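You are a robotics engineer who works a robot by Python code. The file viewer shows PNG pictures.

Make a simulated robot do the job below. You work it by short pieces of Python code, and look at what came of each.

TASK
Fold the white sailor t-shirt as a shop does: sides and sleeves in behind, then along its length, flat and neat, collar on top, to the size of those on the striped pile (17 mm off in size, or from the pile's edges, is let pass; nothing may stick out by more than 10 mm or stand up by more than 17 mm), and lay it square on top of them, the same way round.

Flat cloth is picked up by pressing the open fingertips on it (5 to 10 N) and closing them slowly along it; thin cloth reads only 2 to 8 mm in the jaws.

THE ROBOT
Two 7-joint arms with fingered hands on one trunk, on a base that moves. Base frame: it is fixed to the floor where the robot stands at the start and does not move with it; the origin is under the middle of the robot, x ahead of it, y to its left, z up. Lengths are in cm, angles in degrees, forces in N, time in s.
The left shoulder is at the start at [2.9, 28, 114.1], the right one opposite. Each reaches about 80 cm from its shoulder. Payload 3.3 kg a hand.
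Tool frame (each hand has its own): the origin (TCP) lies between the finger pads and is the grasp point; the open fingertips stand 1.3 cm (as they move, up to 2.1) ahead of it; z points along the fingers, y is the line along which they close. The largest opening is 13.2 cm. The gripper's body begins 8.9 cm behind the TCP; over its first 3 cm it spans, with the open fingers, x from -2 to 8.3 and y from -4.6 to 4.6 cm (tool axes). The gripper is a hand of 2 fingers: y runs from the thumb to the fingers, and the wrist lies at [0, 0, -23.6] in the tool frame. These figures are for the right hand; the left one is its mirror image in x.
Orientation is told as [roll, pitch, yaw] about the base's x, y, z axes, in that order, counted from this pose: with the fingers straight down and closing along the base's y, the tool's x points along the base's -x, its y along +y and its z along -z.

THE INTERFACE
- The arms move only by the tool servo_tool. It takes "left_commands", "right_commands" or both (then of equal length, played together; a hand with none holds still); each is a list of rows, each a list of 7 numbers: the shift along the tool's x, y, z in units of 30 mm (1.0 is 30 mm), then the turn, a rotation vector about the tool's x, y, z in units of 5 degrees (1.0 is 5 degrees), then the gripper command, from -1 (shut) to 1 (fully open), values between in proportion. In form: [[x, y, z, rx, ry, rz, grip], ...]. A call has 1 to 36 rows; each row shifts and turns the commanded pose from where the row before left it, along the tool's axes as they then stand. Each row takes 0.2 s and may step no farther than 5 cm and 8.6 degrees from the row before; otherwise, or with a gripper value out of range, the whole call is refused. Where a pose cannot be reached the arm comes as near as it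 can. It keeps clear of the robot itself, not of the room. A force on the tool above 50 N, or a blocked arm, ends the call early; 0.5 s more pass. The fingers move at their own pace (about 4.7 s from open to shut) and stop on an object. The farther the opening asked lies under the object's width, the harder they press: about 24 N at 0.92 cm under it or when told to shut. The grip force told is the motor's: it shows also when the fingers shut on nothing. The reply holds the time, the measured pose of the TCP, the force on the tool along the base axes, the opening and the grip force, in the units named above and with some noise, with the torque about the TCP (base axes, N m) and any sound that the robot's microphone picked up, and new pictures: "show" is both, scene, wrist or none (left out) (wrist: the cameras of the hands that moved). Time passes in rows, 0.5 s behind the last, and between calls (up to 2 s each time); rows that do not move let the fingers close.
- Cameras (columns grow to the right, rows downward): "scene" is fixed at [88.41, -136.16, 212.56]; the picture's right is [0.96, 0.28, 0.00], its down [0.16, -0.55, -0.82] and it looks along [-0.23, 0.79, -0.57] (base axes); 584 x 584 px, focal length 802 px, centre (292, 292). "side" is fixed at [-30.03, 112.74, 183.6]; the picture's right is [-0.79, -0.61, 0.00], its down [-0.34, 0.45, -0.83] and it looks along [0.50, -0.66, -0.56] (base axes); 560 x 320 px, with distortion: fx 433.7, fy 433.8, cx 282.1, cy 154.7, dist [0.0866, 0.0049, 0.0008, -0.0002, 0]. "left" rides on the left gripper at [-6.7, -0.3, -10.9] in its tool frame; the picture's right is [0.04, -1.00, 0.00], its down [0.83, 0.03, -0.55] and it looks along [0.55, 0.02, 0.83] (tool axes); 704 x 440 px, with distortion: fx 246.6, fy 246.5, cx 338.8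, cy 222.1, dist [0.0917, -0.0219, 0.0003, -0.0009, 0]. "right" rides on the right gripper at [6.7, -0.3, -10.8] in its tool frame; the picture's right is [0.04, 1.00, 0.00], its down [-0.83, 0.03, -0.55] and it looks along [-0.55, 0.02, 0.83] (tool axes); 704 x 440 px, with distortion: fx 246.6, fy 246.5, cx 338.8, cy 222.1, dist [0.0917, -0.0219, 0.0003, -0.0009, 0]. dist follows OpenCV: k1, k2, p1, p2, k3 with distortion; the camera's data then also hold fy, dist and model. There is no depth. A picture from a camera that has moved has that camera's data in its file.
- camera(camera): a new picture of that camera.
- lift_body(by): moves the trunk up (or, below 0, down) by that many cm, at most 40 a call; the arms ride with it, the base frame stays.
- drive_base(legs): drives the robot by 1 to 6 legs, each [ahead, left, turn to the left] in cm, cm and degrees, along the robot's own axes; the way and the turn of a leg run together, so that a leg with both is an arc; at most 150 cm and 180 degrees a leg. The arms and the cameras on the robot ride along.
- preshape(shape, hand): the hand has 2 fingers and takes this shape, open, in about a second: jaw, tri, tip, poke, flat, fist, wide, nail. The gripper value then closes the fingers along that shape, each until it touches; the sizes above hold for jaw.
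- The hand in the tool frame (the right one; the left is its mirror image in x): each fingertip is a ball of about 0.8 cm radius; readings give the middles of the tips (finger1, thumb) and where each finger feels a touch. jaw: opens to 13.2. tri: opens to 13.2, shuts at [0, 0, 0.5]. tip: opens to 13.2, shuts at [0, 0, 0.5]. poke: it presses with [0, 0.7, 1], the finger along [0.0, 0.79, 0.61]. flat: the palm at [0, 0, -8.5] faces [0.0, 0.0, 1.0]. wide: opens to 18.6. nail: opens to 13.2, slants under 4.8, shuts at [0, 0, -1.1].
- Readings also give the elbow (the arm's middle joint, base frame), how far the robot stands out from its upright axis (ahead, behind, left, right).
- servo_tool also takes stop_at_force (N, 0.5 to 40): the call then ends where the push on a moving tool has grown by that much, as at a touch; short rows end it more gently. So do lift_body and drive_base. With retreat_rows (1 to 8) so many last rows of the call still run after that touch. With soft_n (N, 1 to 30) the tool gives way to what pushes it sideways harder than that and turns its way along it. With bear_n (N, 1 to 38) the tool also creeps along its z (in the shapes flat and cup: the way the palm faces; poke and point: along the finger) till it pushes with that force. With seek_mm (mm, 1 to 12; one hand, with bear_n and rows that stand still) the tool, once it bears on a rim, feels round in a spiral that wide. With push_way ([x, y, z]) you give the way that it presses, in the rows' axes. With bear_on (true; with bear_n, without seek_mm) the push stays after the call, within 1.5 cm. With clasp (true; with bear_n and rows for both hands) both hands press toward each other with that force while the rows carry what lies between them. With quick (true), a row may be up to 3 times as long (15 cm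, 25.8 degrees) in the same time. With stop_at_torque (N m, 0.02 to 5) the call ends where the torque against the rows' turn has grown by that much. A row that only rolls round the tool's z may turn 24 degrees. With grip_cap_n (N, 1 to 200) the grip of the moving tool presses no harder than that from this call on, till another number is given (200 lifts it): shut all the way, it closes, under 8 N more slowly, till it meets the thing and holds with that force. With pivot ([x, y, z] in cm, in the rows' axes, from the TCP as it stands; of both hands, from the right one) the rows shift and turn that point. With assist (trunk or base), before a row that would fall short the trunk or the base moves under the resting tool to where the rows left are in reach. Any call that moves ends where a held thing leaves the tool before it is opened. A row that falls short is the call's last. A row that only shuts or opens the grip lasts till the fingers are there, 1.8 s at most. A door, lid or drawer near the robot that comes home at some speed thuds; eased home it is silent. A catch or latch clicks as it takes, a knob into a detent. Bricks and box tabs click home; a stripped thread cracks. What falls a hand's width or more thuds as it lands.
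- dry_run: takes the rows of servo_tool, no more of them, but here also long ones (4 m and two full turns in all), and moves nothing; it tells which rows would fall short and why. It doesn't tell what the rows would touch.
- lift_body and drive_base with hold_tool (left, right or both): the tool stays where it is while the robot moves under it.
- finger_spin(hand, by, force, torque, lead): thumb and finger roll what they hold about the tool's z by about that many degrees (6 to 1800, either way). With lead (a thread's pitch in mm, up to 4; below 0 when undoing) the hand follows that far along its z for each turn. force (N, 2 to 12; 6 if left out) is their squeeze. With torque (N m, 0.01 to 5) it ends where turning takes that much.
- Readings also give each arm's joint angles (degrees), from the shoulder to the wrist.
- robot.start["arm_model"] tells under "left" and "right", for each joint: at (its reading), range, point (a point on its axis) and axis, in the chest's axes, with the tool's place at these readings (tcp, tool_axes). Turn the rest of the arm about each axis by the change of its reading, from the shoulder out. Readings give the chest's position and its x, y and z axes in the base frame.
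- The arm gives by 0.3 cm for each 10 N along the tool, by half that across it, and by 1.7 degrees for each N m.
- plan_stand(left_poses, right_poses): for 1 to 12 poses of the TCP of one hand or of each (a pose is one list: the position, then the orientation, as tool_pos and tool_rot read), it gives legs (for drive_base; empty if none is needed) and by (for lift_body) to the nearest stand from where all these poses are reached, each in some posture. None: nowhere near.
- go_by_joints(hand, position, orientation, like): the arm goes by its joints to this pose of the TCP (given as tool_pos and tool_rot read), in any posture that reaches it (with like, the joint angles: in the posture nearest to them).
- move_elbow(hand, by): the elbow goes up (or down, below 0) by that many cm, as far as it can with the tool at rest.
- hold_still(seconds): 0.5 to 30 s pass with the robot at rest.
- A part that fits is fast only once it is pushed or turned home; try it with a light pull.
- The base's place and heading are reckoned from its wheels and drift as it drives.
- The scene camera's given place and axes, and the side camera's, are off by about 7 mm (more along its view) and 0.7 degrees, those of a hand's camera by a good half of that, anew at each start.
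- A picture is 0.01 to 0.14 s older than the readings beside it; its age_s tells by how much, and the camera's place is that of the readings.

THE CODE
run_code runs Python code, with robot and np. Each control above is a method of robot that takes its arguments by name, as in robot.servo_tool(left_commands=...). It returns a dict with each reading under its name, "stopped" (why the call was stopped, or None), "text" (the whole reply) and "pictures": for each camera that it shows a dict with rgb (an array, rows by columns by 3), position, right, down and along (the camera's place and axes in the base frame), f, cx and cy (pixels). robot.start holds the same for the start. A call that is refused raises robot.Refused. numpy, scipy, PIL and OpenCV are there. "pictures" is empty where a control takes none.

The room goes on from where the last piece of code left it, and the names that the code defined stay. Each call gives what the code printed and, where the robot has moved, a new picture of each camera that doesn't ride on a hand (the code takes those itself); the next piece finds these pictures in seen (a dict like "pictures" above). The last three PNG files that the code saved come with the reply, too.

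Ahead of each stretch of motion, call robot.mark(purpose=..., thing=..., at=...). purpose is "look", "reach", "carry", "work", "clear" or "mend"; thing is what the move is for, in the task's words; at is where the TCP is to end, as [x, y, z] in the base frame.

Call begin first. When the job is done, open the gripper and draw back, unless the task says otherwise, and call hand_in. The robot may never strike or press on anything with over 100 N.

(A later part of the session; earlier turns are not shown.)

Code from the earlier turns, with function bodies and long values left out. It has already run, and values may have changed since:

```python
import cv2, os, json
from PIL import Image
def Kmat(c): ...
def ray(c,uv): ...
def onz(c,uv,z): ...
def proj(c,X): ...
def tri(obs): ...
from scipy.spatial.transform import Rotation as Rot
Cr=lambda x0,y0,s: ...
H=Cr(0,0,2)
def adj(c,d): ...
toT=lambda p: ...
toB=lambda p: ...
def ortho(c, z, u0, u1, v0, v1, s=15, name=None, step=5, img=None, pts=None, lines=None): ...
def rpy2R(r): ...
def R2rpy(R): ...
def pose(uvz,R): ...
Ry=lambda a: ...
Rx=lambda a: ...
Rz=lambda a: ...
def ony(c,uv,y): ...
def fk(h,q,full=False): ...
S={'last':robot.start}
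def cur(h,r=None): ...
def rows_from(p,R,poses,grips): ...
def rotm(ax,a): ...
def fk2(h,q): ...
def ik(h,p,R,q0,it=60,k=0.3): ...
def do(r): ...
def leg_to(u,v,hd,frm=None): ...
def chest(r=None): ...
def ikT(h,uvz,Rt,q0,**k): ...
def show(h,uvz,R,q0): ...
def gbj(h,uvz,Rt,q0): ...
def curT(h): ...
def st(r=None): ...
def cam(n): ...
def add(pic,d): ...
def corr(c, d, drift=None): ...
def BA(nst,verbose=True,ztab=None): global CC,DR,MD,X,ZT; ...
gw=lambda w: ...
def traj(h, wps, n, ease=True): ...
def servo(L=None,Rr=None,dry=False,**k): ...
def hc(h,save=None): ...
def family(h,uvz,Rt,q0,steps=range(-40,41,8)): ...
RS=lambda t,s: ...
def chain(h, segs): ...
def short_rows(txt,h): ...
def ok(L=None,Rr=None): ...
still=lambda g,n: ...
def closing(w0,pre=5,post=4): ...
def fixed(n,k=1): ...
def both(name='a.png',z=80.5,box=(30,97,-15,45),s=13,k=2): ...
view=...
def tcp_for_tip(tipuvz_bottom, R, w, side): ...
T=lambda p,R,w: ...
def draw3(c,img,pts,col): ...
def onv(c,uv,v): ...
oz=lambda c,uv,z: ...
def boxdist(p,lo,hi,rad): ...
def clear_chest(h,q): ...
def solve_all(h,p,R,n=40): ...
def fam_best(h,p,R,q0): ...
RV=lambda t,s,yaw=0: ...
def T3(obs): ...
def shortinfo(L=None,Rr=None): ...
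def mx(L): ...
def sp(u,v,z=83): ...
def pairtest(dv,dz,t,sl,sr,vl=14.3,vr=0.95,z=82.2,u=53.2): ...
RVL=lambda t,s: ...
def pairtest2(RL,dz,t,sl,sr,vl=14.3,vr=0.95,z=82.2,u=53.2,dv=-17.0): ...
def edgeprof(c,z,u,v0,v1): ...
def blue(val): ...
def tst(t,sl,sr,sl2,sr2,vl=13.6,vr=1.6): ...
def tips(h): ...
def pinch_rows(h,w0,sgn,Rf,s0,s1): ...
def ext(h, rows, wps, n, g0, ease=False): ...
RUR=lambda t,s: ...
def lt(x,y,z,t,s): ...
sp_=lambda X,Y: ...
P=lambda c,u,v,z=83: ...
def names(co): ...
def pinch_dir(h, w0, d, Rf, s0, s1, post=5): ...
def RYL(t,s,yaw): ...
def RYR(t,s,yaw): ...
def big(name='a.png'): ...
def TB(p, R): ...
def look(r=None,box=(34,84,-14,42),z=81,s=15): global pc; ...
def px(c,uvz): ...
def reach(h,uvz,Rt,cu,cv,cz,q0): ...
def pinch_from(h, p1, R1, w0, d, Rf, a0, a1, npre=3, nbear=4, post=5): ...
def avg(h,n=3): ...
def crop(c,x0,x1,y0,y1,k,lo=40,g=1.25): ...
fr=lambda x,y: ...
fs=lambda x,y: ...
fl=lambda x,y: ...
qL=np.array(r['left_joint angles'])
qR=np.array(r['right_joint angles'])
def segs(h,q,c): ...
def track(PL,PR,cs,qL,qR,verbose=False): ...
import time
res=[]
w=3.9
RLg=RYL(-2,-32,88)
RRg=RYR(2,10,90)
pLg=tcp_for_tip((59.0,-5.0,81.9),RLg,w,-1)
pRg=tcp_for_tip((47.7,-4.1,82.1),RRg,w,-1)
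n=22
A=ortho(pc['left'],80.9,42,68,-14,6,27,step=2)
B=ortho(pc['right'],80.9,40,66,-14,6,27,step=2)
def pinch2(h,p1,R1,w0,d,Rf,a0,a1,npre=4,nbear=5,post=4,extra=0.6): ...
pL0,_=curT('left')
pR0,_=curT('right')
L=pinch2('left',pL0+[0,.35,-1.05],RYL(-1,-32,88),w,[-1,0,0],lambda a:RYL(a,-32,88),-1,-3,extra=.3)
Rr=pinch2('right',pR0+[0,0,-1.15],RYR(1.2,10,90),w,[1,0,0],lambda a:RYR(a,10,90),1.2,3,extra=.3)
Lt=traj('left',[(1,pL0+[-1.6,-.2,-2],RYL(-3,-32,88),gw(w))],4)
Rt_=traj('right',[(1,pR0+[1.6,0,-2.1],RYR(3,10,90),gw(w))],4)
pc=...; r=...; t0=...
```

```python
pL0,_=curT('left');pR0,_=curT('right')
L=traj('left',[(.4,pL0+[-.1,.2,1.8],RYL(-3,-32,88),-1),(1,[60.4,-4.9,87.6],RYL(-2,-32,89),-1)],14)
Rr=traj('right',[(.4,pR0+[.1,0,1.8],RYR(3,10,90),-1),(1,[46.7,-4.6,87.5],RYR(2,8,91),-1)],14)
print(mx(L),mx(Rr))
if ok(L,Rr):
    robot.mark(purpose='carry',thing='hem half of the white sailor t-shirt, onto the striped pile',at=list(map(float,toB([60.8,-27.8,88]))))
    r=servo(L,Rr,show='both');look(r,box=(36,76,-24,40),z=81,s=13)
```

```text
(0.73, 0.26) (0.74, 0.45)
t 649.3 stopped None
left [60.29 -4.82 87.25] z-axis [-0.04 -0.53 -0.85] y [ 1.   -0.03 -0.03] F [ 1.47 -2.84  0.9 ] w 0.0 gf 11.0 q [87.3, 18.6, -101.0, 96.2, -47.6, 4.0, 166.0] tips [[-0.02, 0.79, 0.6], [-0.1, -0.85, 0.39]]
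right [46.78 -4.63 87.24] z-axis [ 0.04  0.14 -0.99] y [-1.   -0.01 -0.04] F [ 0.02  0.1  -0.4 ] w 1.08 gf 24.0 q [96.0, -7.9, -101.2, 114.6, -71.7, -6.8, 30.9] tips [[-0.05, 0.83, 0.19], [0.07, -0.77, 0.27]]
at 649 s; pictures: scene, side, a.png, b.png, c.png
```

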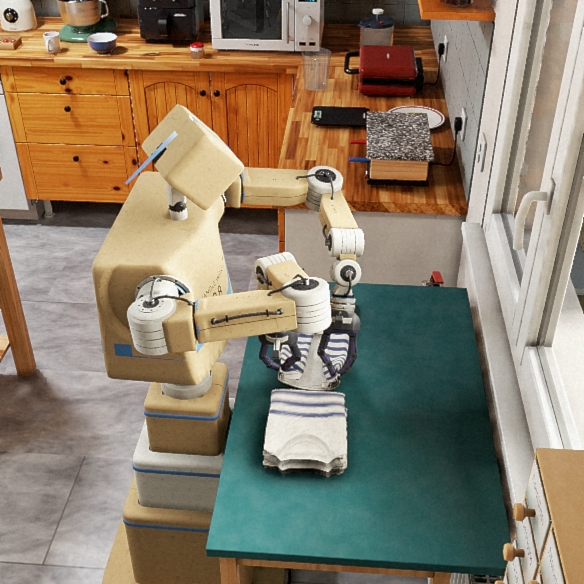

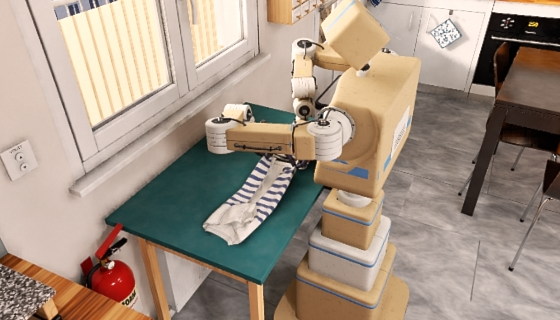

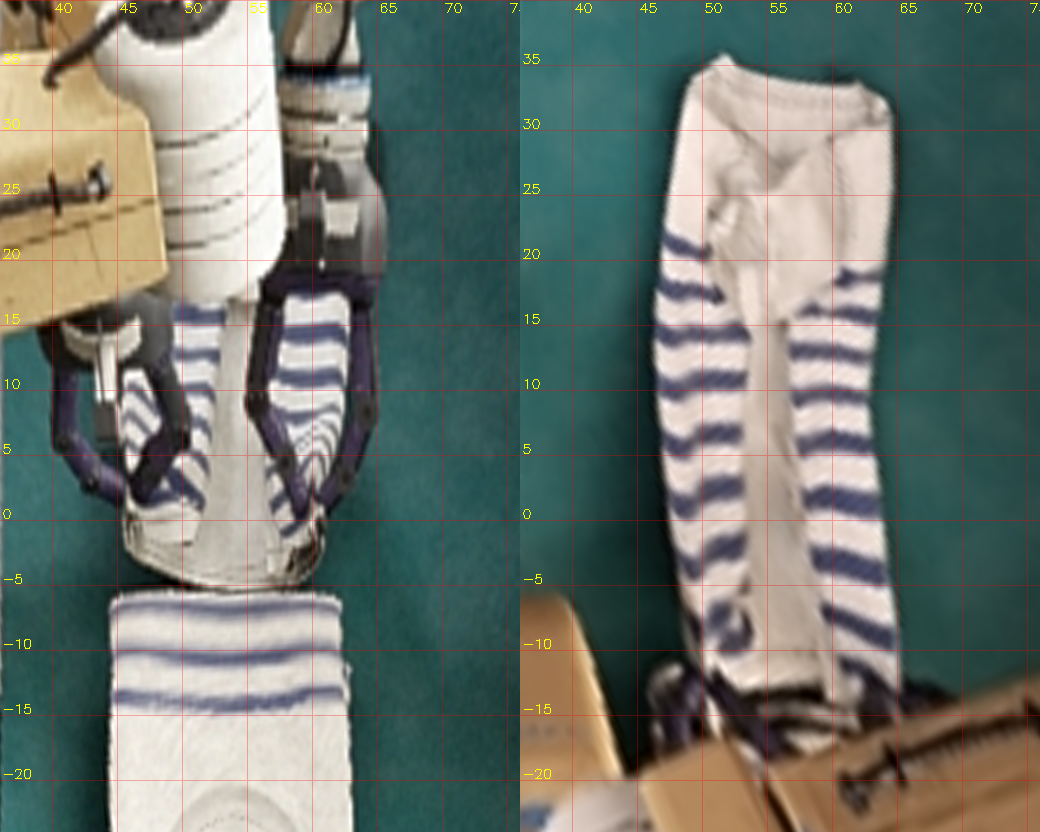

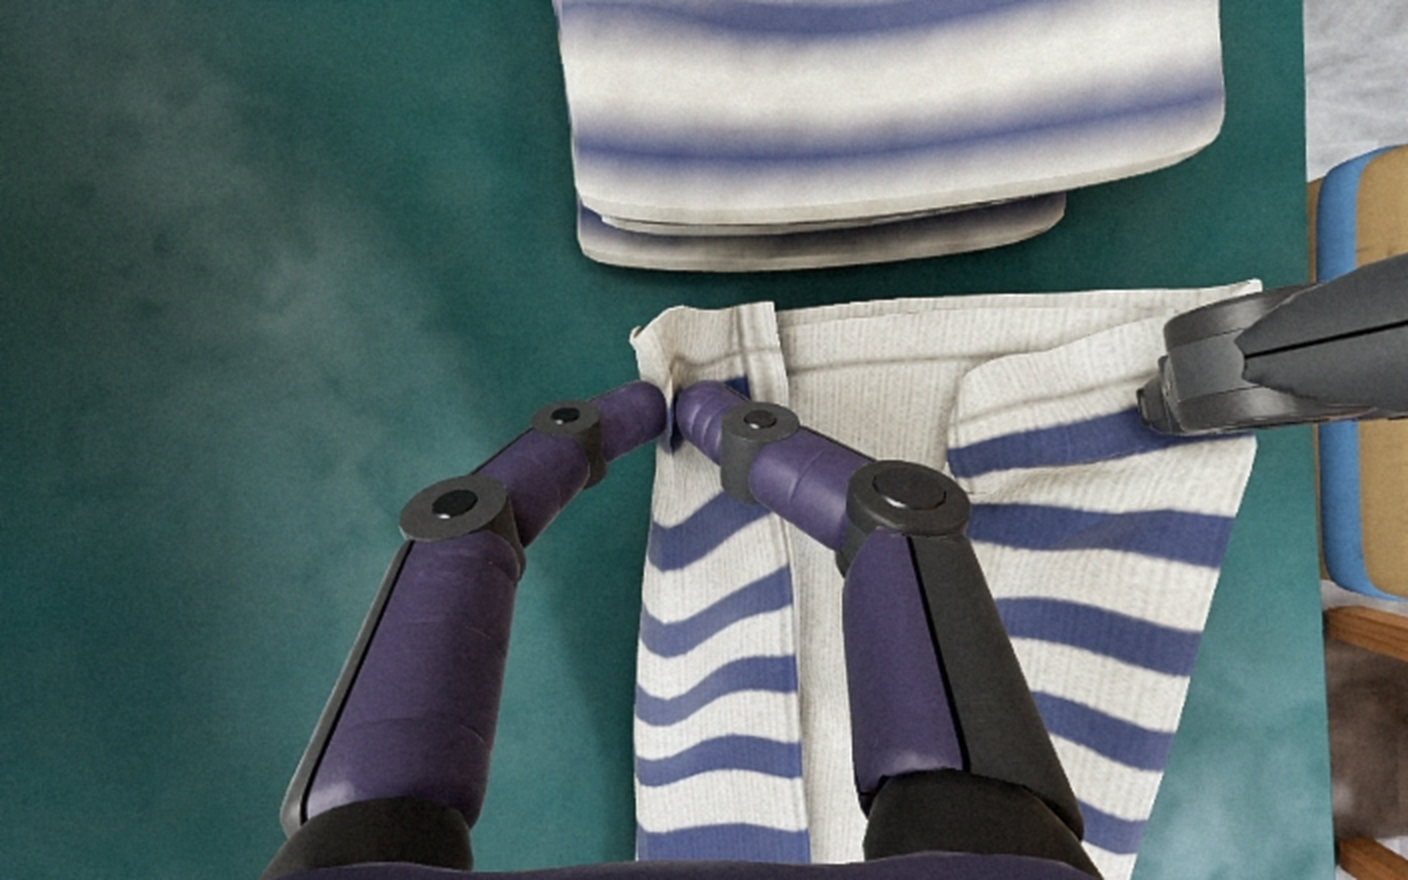

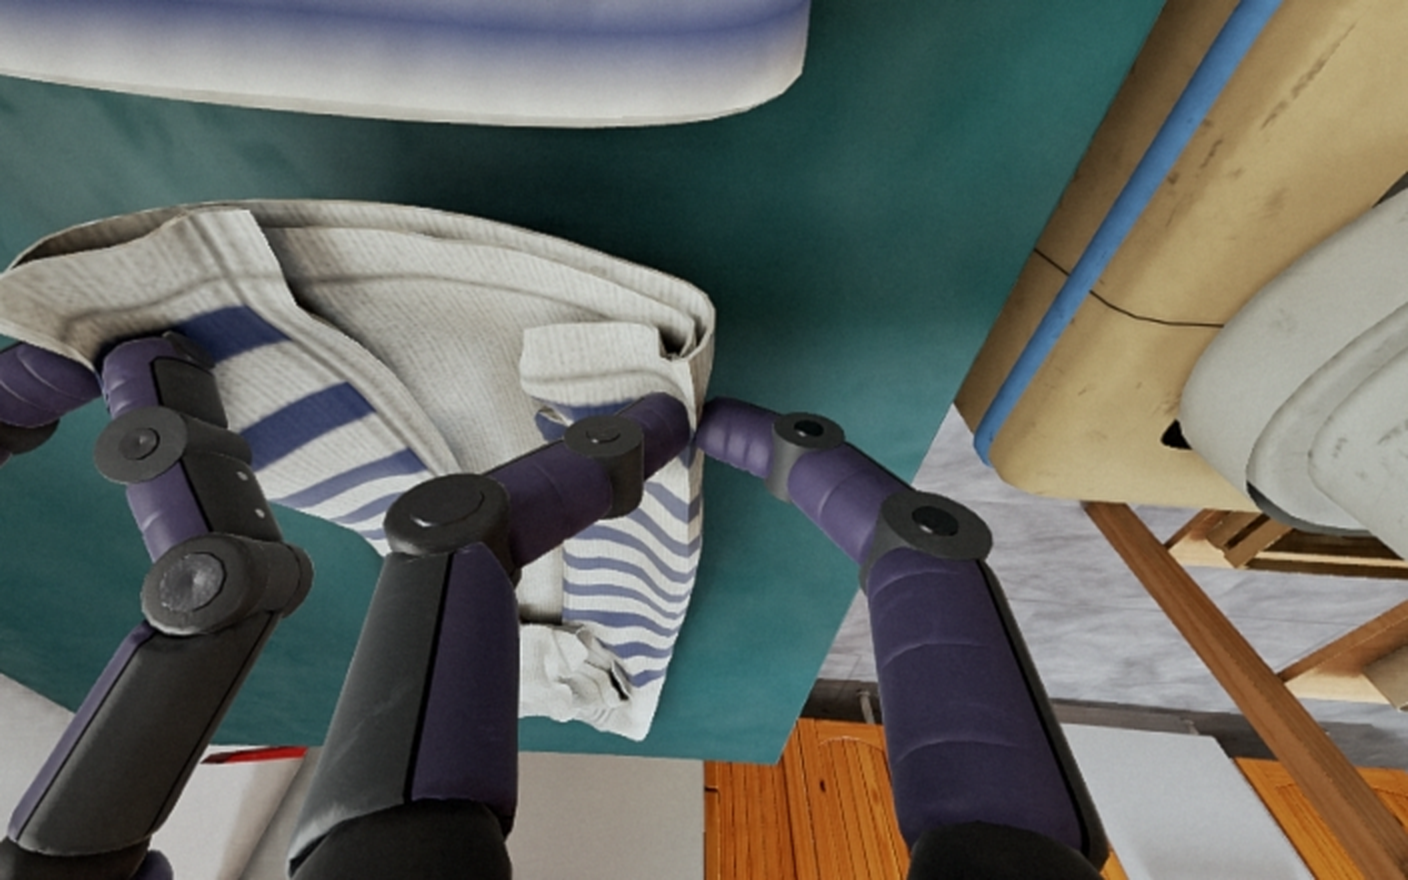

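```python
r=do(robot.lift_body(by=12));st();print(toT(r['chest position']))
look(None,box=(36,76,-24,40),z=81,s=13)
Image.fromarray(np.hstack([crop(pc['scene'],230,400,270,480,4),crop(pc['side'],190,340,120,260,6)])).save('a.png')
```

```text
t 651.5 stopped None
left [60.3  -4.78 99.08] z-axis [-0.04 -0.53 -0.85] y [ 1.   -0.03 -0.03] F [ 1.24 -2.49  1.2 ] w 0.0 gf 10.9 q [66.5, 16.4, -69.4, 89.7, -73.7, -8.6, 152.5] tips [[-0.02, 0.79, 0.6], [-0.1, -0.85, 0.39]]
right [46.83 -4.67 99.1 ] z-axis [ 0.03  0.14 -0.99] y [-1.   -0.01 -0.03] F [ 0.04  0.2  -0.1 ] w 1.08 gf 24.1 q [87.6, -6.6, -94.9, 112.6, -80.9, -9.9, 27.8] tips [[-0.05, 0.83, 0.19], [0.07, -0.77, 0.27]]
[ 23.57  -4.9  132.5 ]
at 652 s; pictures: scene, side, b.png, c.png, a.png
```

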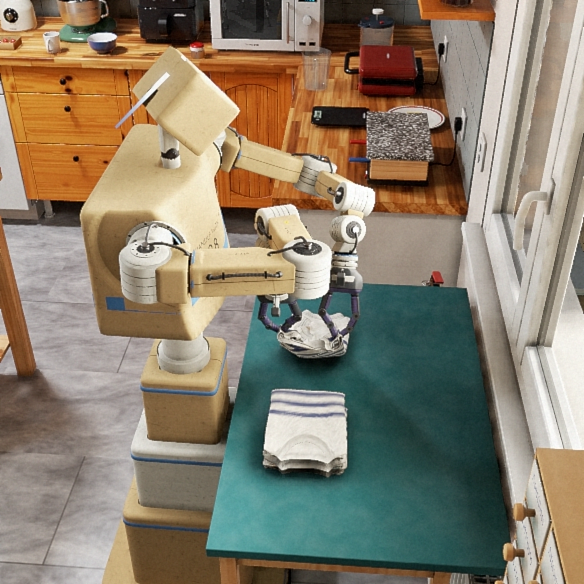

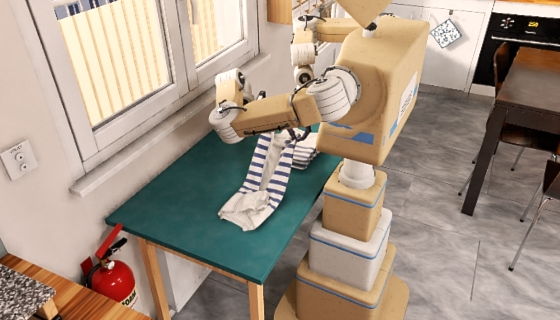

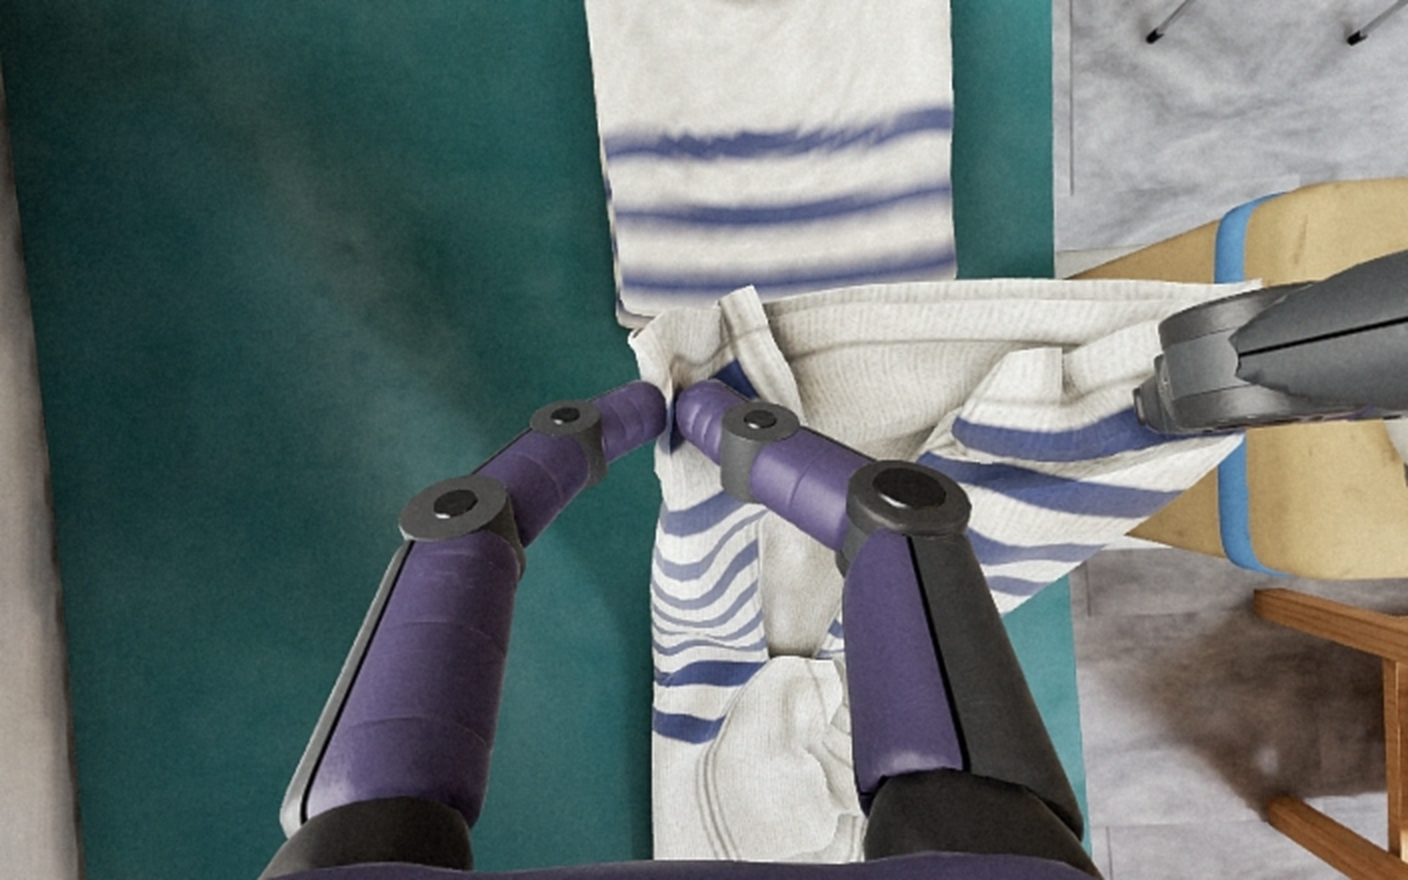

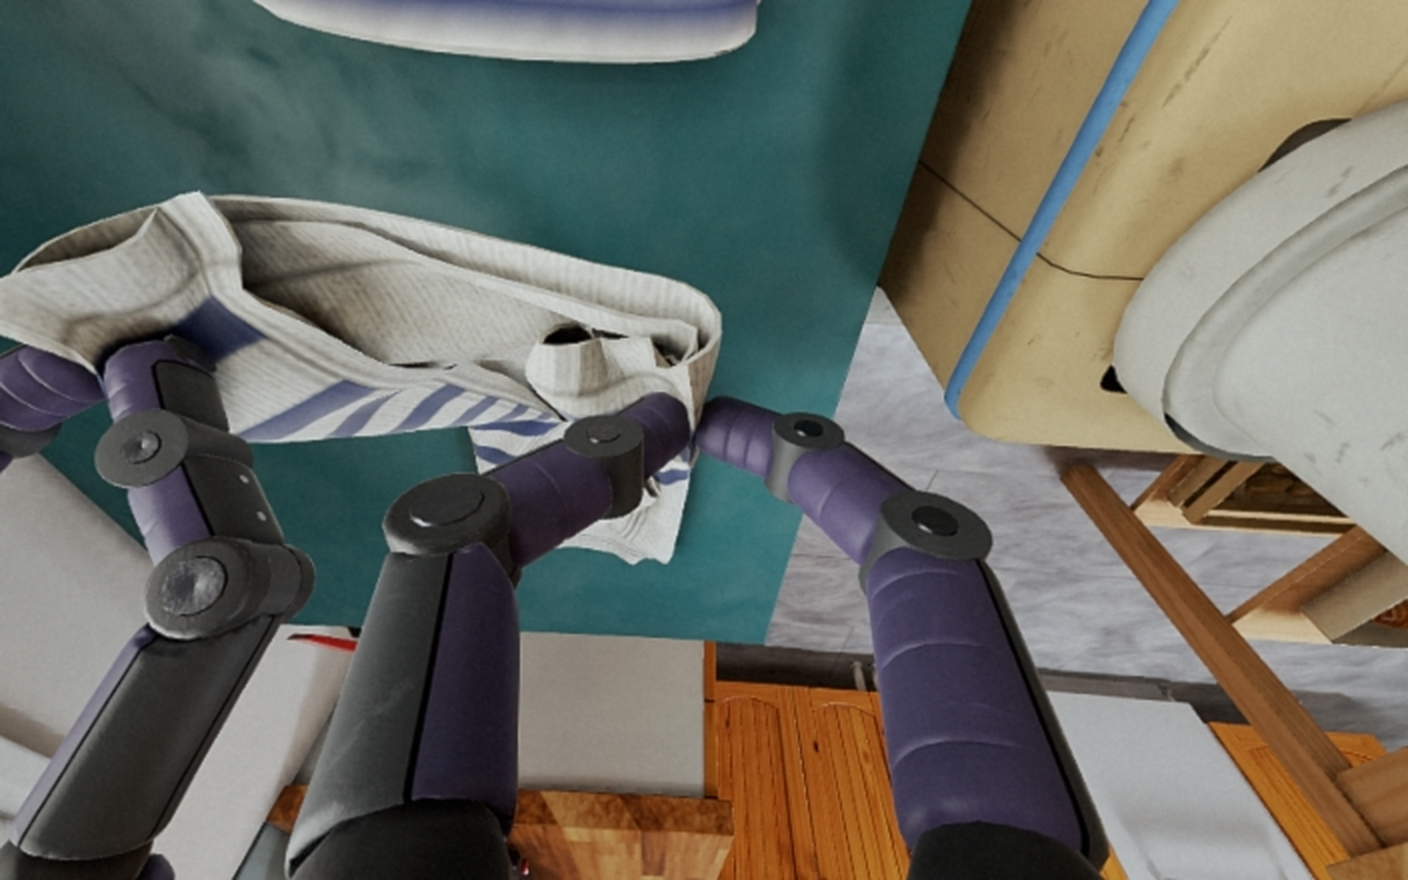

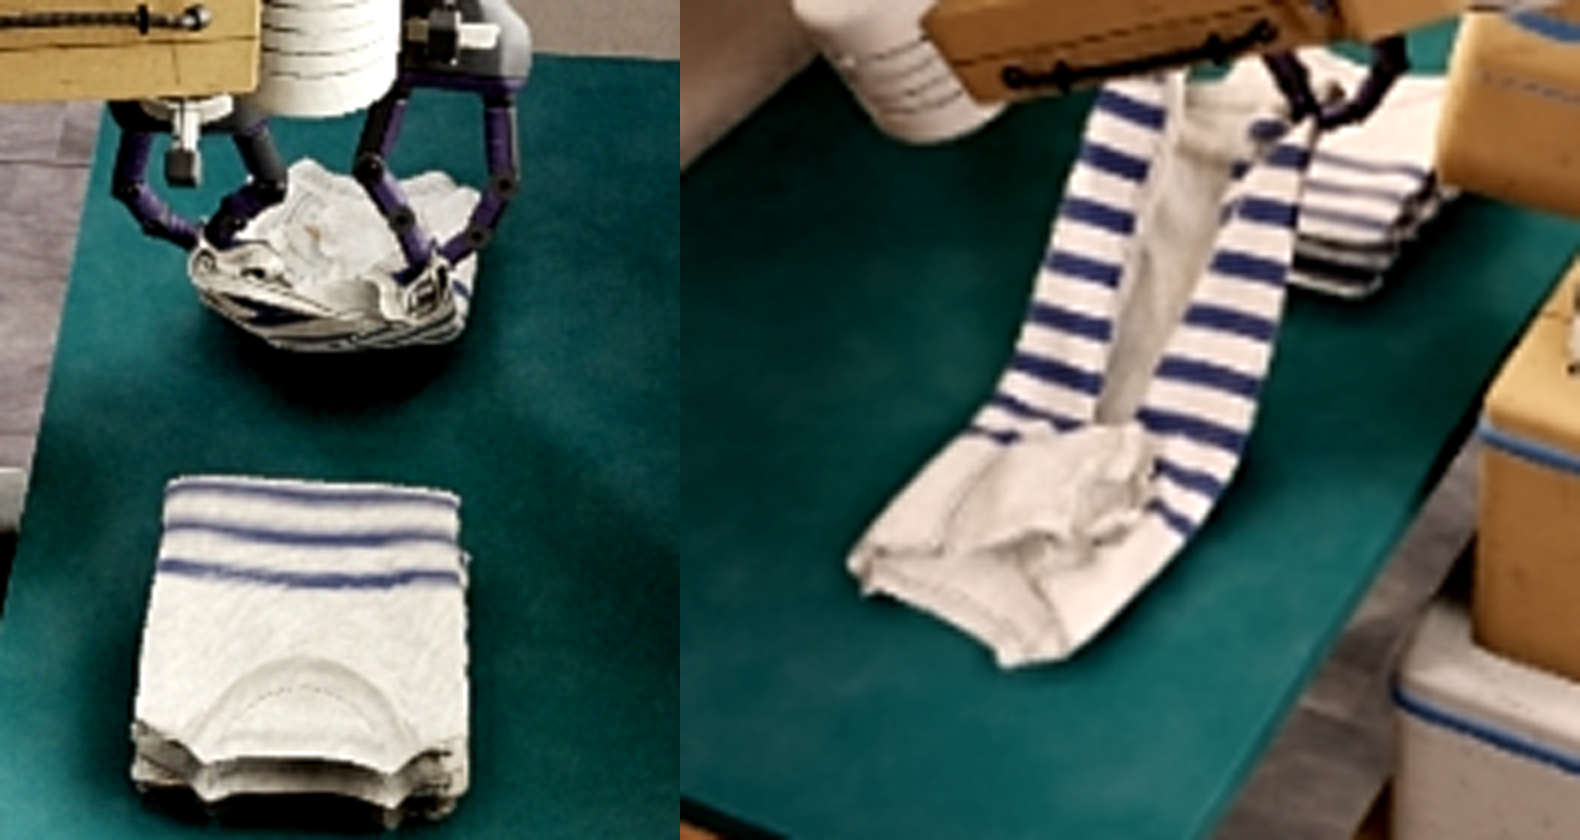

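```python
r=do(robot.drive_base(legs=[leg_to(23.0,-19.8,0)]));st();print(toT(r['chest position']),r['robot x, y, heading'])
look(None,box=(36,76,-36,30),z=81,s=13)
Image.fromarray(np.hstack([crop(pc['scene'],230,400,290,500,4),crop(pc['side'],210,360,100,240,6)])).save('a.png')
```

```text
t 653.3 stopped None
left [ 60.26 -18.87  99.16] z-axis [-0.03 -0.53 -0.85] y [ 1.   -0.02 -0.03] F [ 1.49 -2.75  0.7 ] w 0.0 gf 11.0 q [66.6, 16.6, -69.4, 89.9, -73.7, -8.5, 152.6] tips [[-0.02, 0.79, 0.6], [-0.1, -0.85, 0.39]]
right [ 46.75 -18.82  99.23] z-axis [ 0.03  0.13 -0.99] y [-1.   -0.02 -0.04] F [-0.12 -0.08  0.  ] w 1.08 gf 24.0 q [87.8, -6.8, -94.8, 112.6, -80.9, -9.8, 27.9] tips [[-0.05, 0.83, 0.19], [0.07, -0.77, 0.27]]
[ 23.51 -19.32 132.51] [26.51, -14.46, 11.8]
at 654 s; pictures: scene, side, b.png, c.png, a.png
```

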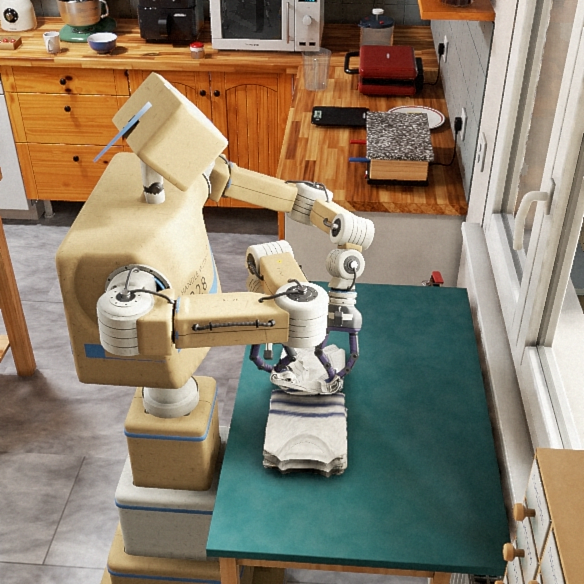

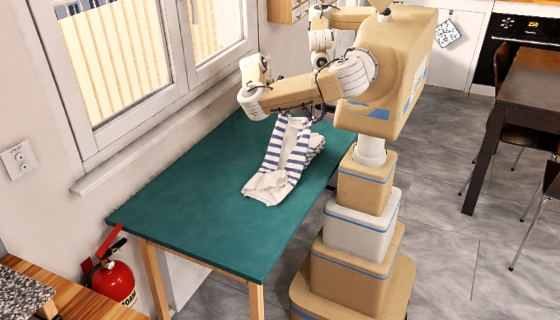

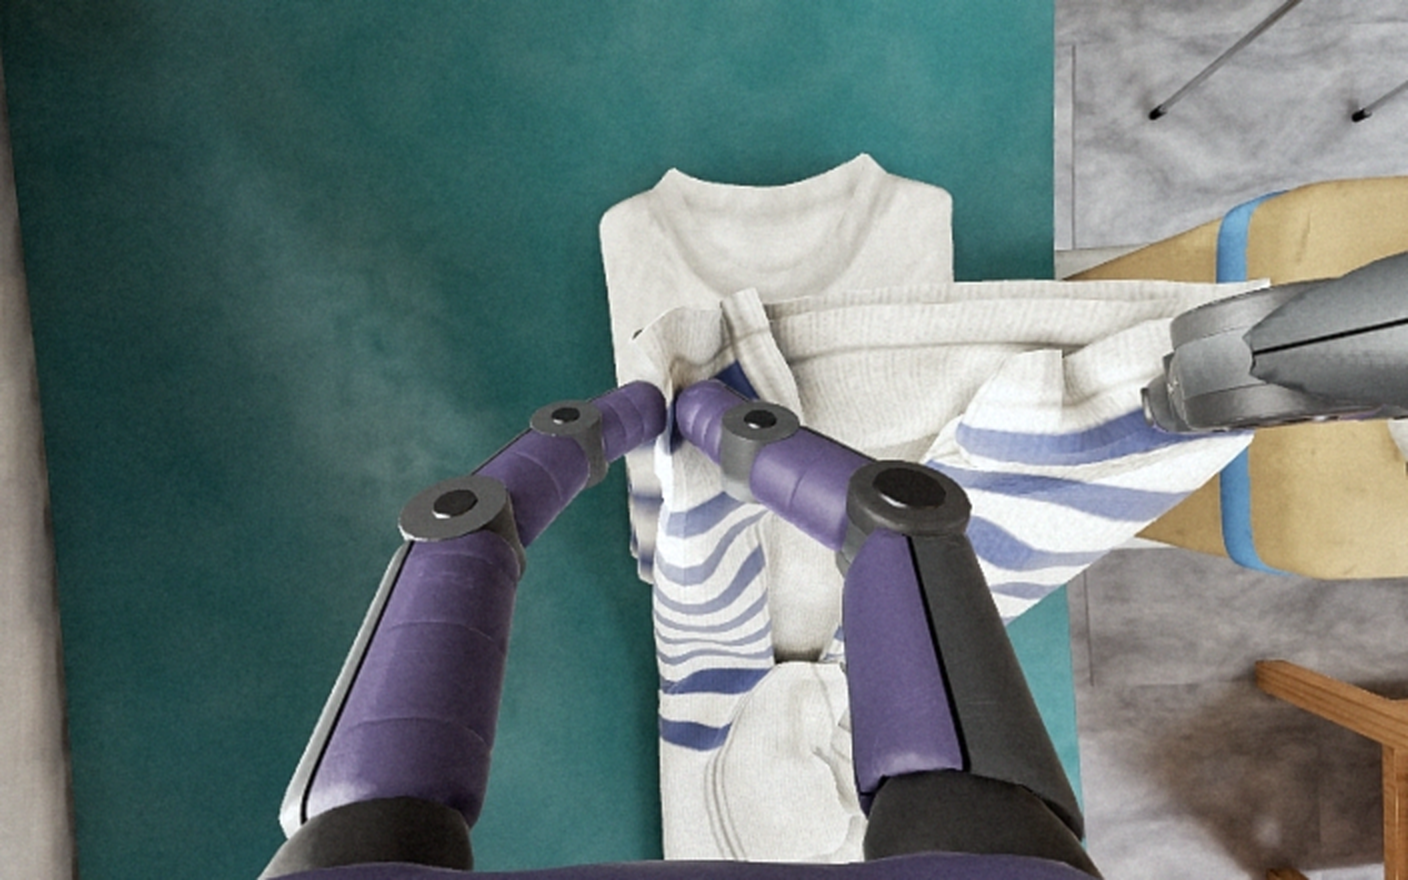

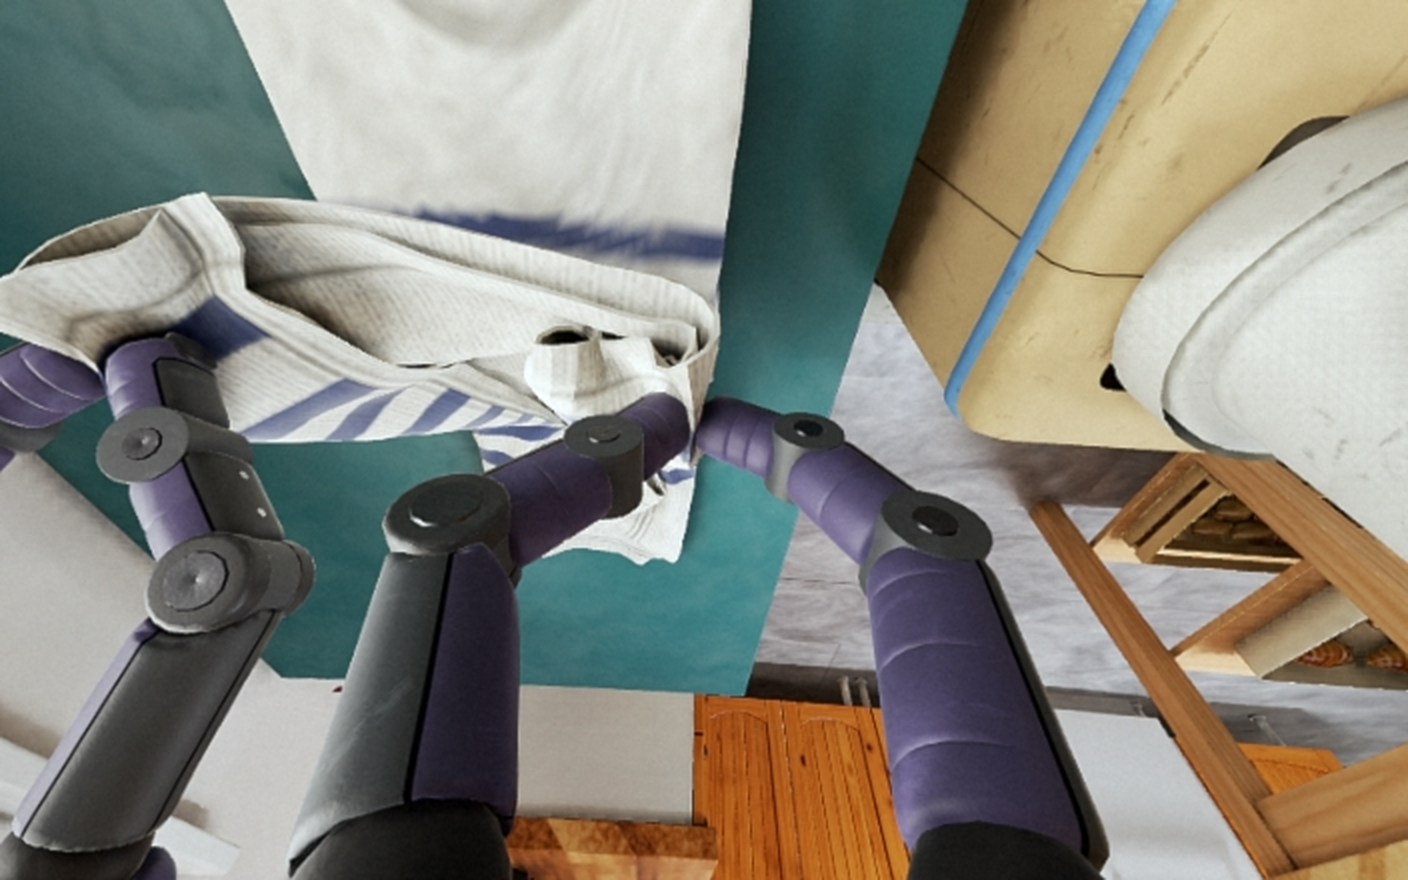

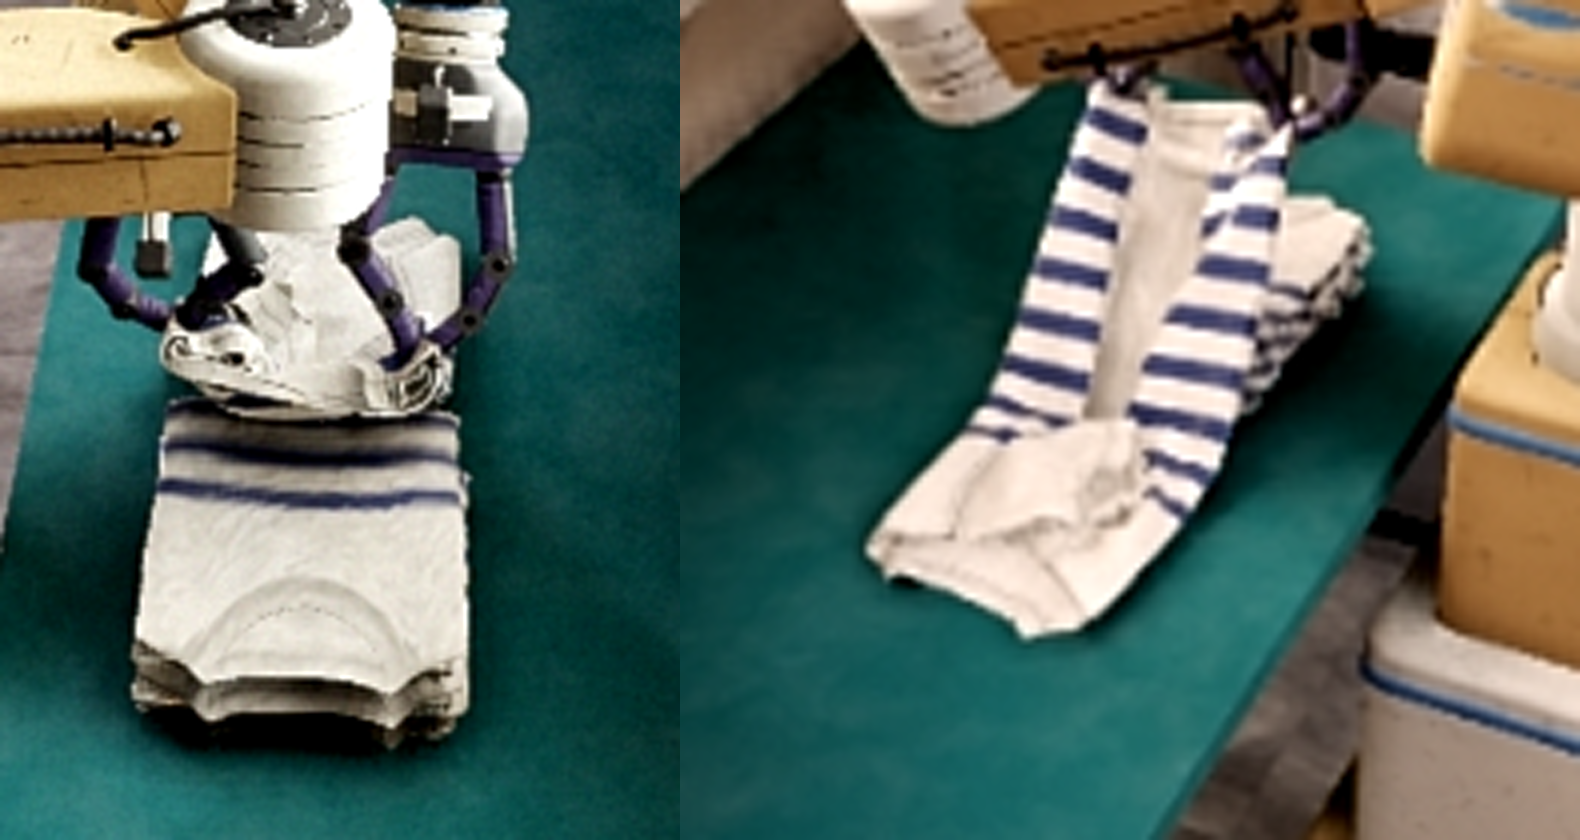

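```python
cl=pc['left'];cr=pc['right'];sd=pc['side'];sc=pc['scene']
for n_,p in dict(farcollar=(672,169),nearcollar=(865,154),farsh=(603,213),nearsh=(948,192),nearedge=(953,280),faredge=(622,380),farlow=(631,555)).items():
    print(n_,oz(cl,H(*p),86.3))
print('right cam near edge',oz(cr,H(750,5),86.0),oz(cr,H(722,240),86.0),'far',oz(cr,H(228,5),86.0),oz(cr,H(315,195),86.0))
Image.fromarray(np.hstack([ortho(sd,81.0,40,70,-14,22,17,step=2),ortho(sd,86.3,40,70,-36,0,17,step=2),ortho(sc,86.3,40,70,-36,0,17,step=2)])).save('a.png')
Image.fromarray(np.hstack([ortho(cl,86.3,40,70,-36,0,20,step=2),ortho(cl,81.5,40,70,-14,22,20,step=2)])).save('b.png')
```

```text
farcollar [ 59.68 -31.71  86.3 ]
nearcollar [ 50.09 -31.91  86.3 ]
farsh [ 63.23 -29.75  86.3 ]
nearsh [ 46.07 -29.84  86.3 ]
nearedge [ 45.84 -25.57  86.3 ]
faredge [ 62.76 -21.43  86.3 ]
farlow [ 62.75 -12.37  86.3 ]
right cam near edge [ 45.56 -26.69  86.  ] [ 45.6  -19.19  86.  ] far [ 63.3  -25.34  86.  ] [ 63.06 -19.5   86.  ]
at 654 s; pictures: a.png, b.png
```

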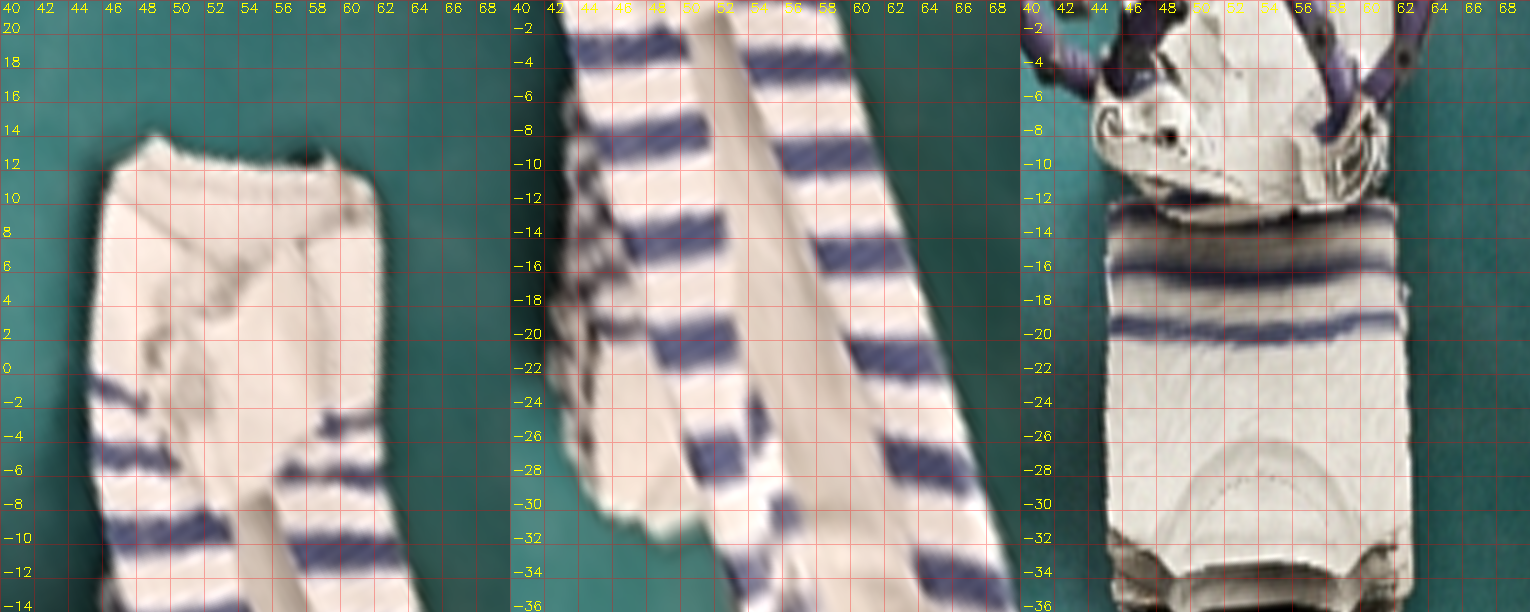

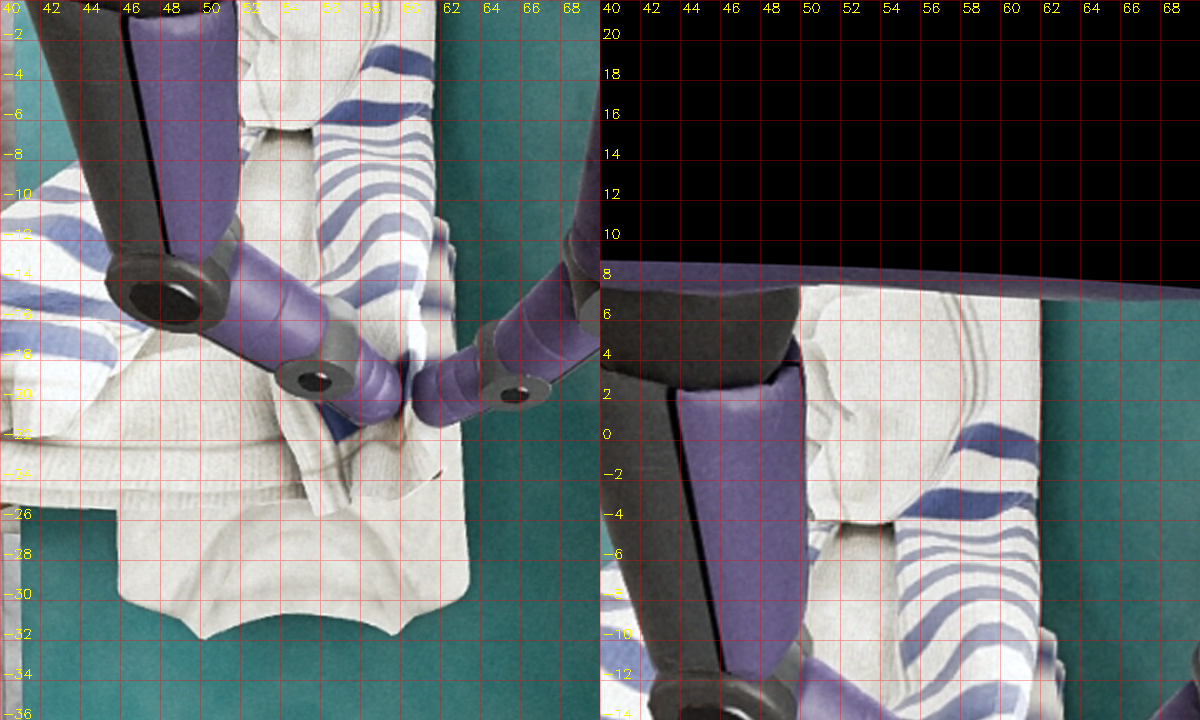

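```python
def overlay(c,pts,x0,x1,y0,y1,k):
    im=crop(c,x0,x1,y0,y1,k,lo=10,g=1.2).copy()
    for p in pts:
        q=px(c,p);cv2.drawMarker(im,(int((q[0]+.5-x0)*k),int((q[1]+.5-y0)*k)),(0,255,0),0,14,1)
    return im
sc=fixed('scene',4);sd=fixed('side',4)
pts=tips('left')+tips('right')
pile=[[49.25,-33.1,86.0],[59.0,-33.1,86.0],[50.09,-31.91,86.3],[59.68,-31.71,86.3]]
Image.fromarray(np.hstack([overlay(sc,pts+pile,245,370,345,480,7),overlay(sd,pts+pile,260,335,95,180,945/85)[:945]])).save('a.png')
for n_,p in dict(far1=(60,756),far2=(6,100),near1=(1052,5),near2=(1054,270)).items(): print(n_,oz(cl,H(*p),80.15))
for n_,p in dict(near1=(968,5),near2=(880,280),corner=(745,695),left=(290,678)).items(): print(n_,oz(cr,H(*p),80.15))
```

```text
far1 [97.08 -1.25 80.15]
far2 [ 96.93 -39.11  80.15]
near1 [ 36.63 -42.67  80.15]
near2 [ 36.34 -27.41  80.15]
near1 [ 36.22 -26.93  80.15]
near2 [ 35.81 -15.48  80.15]
corner [35.37 42.07 80.15]
left [94.92 43.5  80.15]
at 654 s; pictures: a.png
```

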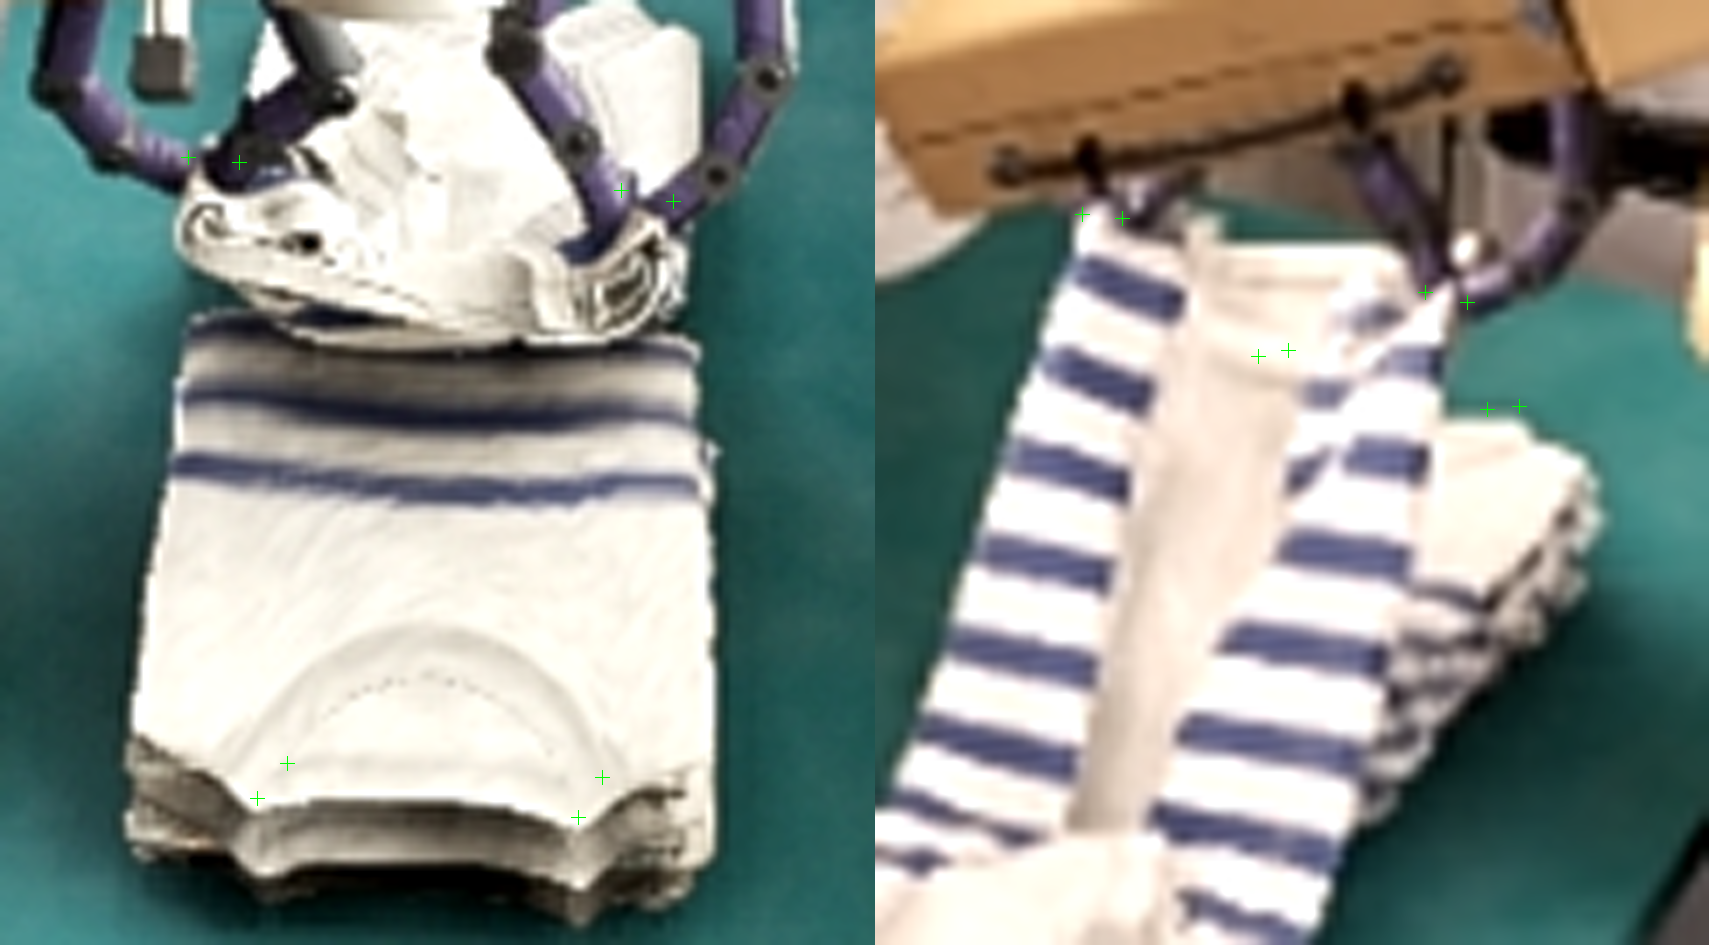

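```python
n=28
L=traj('left',[(.28,[61.4,-21.9,97.8],RYL(-2,-32,89),-1),(.55,[61.8,-24.5,94.2],RYL(-2,-33,89),-1),(.8,[61.9,-26.1,90.6],RYL(-2,-34,89),-1),(1,[61.9,-26.8,88.6],RYL(-2,-34,89),-1)],n)
Rr=traj('right',[(.28,[46.9,-21.7,97.8],RYR(2,8,91),-1),(.55,[46.9,-24.2,94.2],RYR(2,8,91),-1),(.8,[46.9,-25.7,90.6],RYR(2,8,90),-1),(1,[46.9,-26.4,88.6],RYR(2,8,90),-1)],n)
print(mx(L),mx(Rr))
if ok(L,Rr):
    r=servo(L,Rr,show='both');look(r,box=(36,76,-38,20),z=87,s=13)
    Image.fromarray(np.hstack([crop(pc['scene'],230,400,290,500,4),crop(pc['side'],210,360,100,240,6)])).save('a.png')
```

```text
(1.02, 0.28) (1.01, 0.3)
t 659.8 stopped None
left [ 61.89 -27.07  88.58] z-axis [-0.03 -0.56 -0.83] y [ 1.   -0.03 -0.02] F [ 1.43 -2.53  0.5 ] w 0.0 gf 10.8 q [59.6, -1.0, -78.9, 56.0, -55.9, -6.3, 130.9] tips [[-0.02, 0.79, 0.6], [-0.1, -0.85, 0.39]]
right [ 46.9  -26.63  88.56] z-axis [ 0.04  0.14 -0.99] y [-1.    0.   -0.04] F [ 0.04  0.2  -0.2 ] w 1.08 gf 24.3 q [80.3, 5.7, -115.8, 114.9, -61.6, -24.7, 15.3] tips [[-0.05, 0.81, 0.26], [0.07, -0.77, 0.27]]
at 660 s; pictures: scene, side, b.png, c.png, a.png
```

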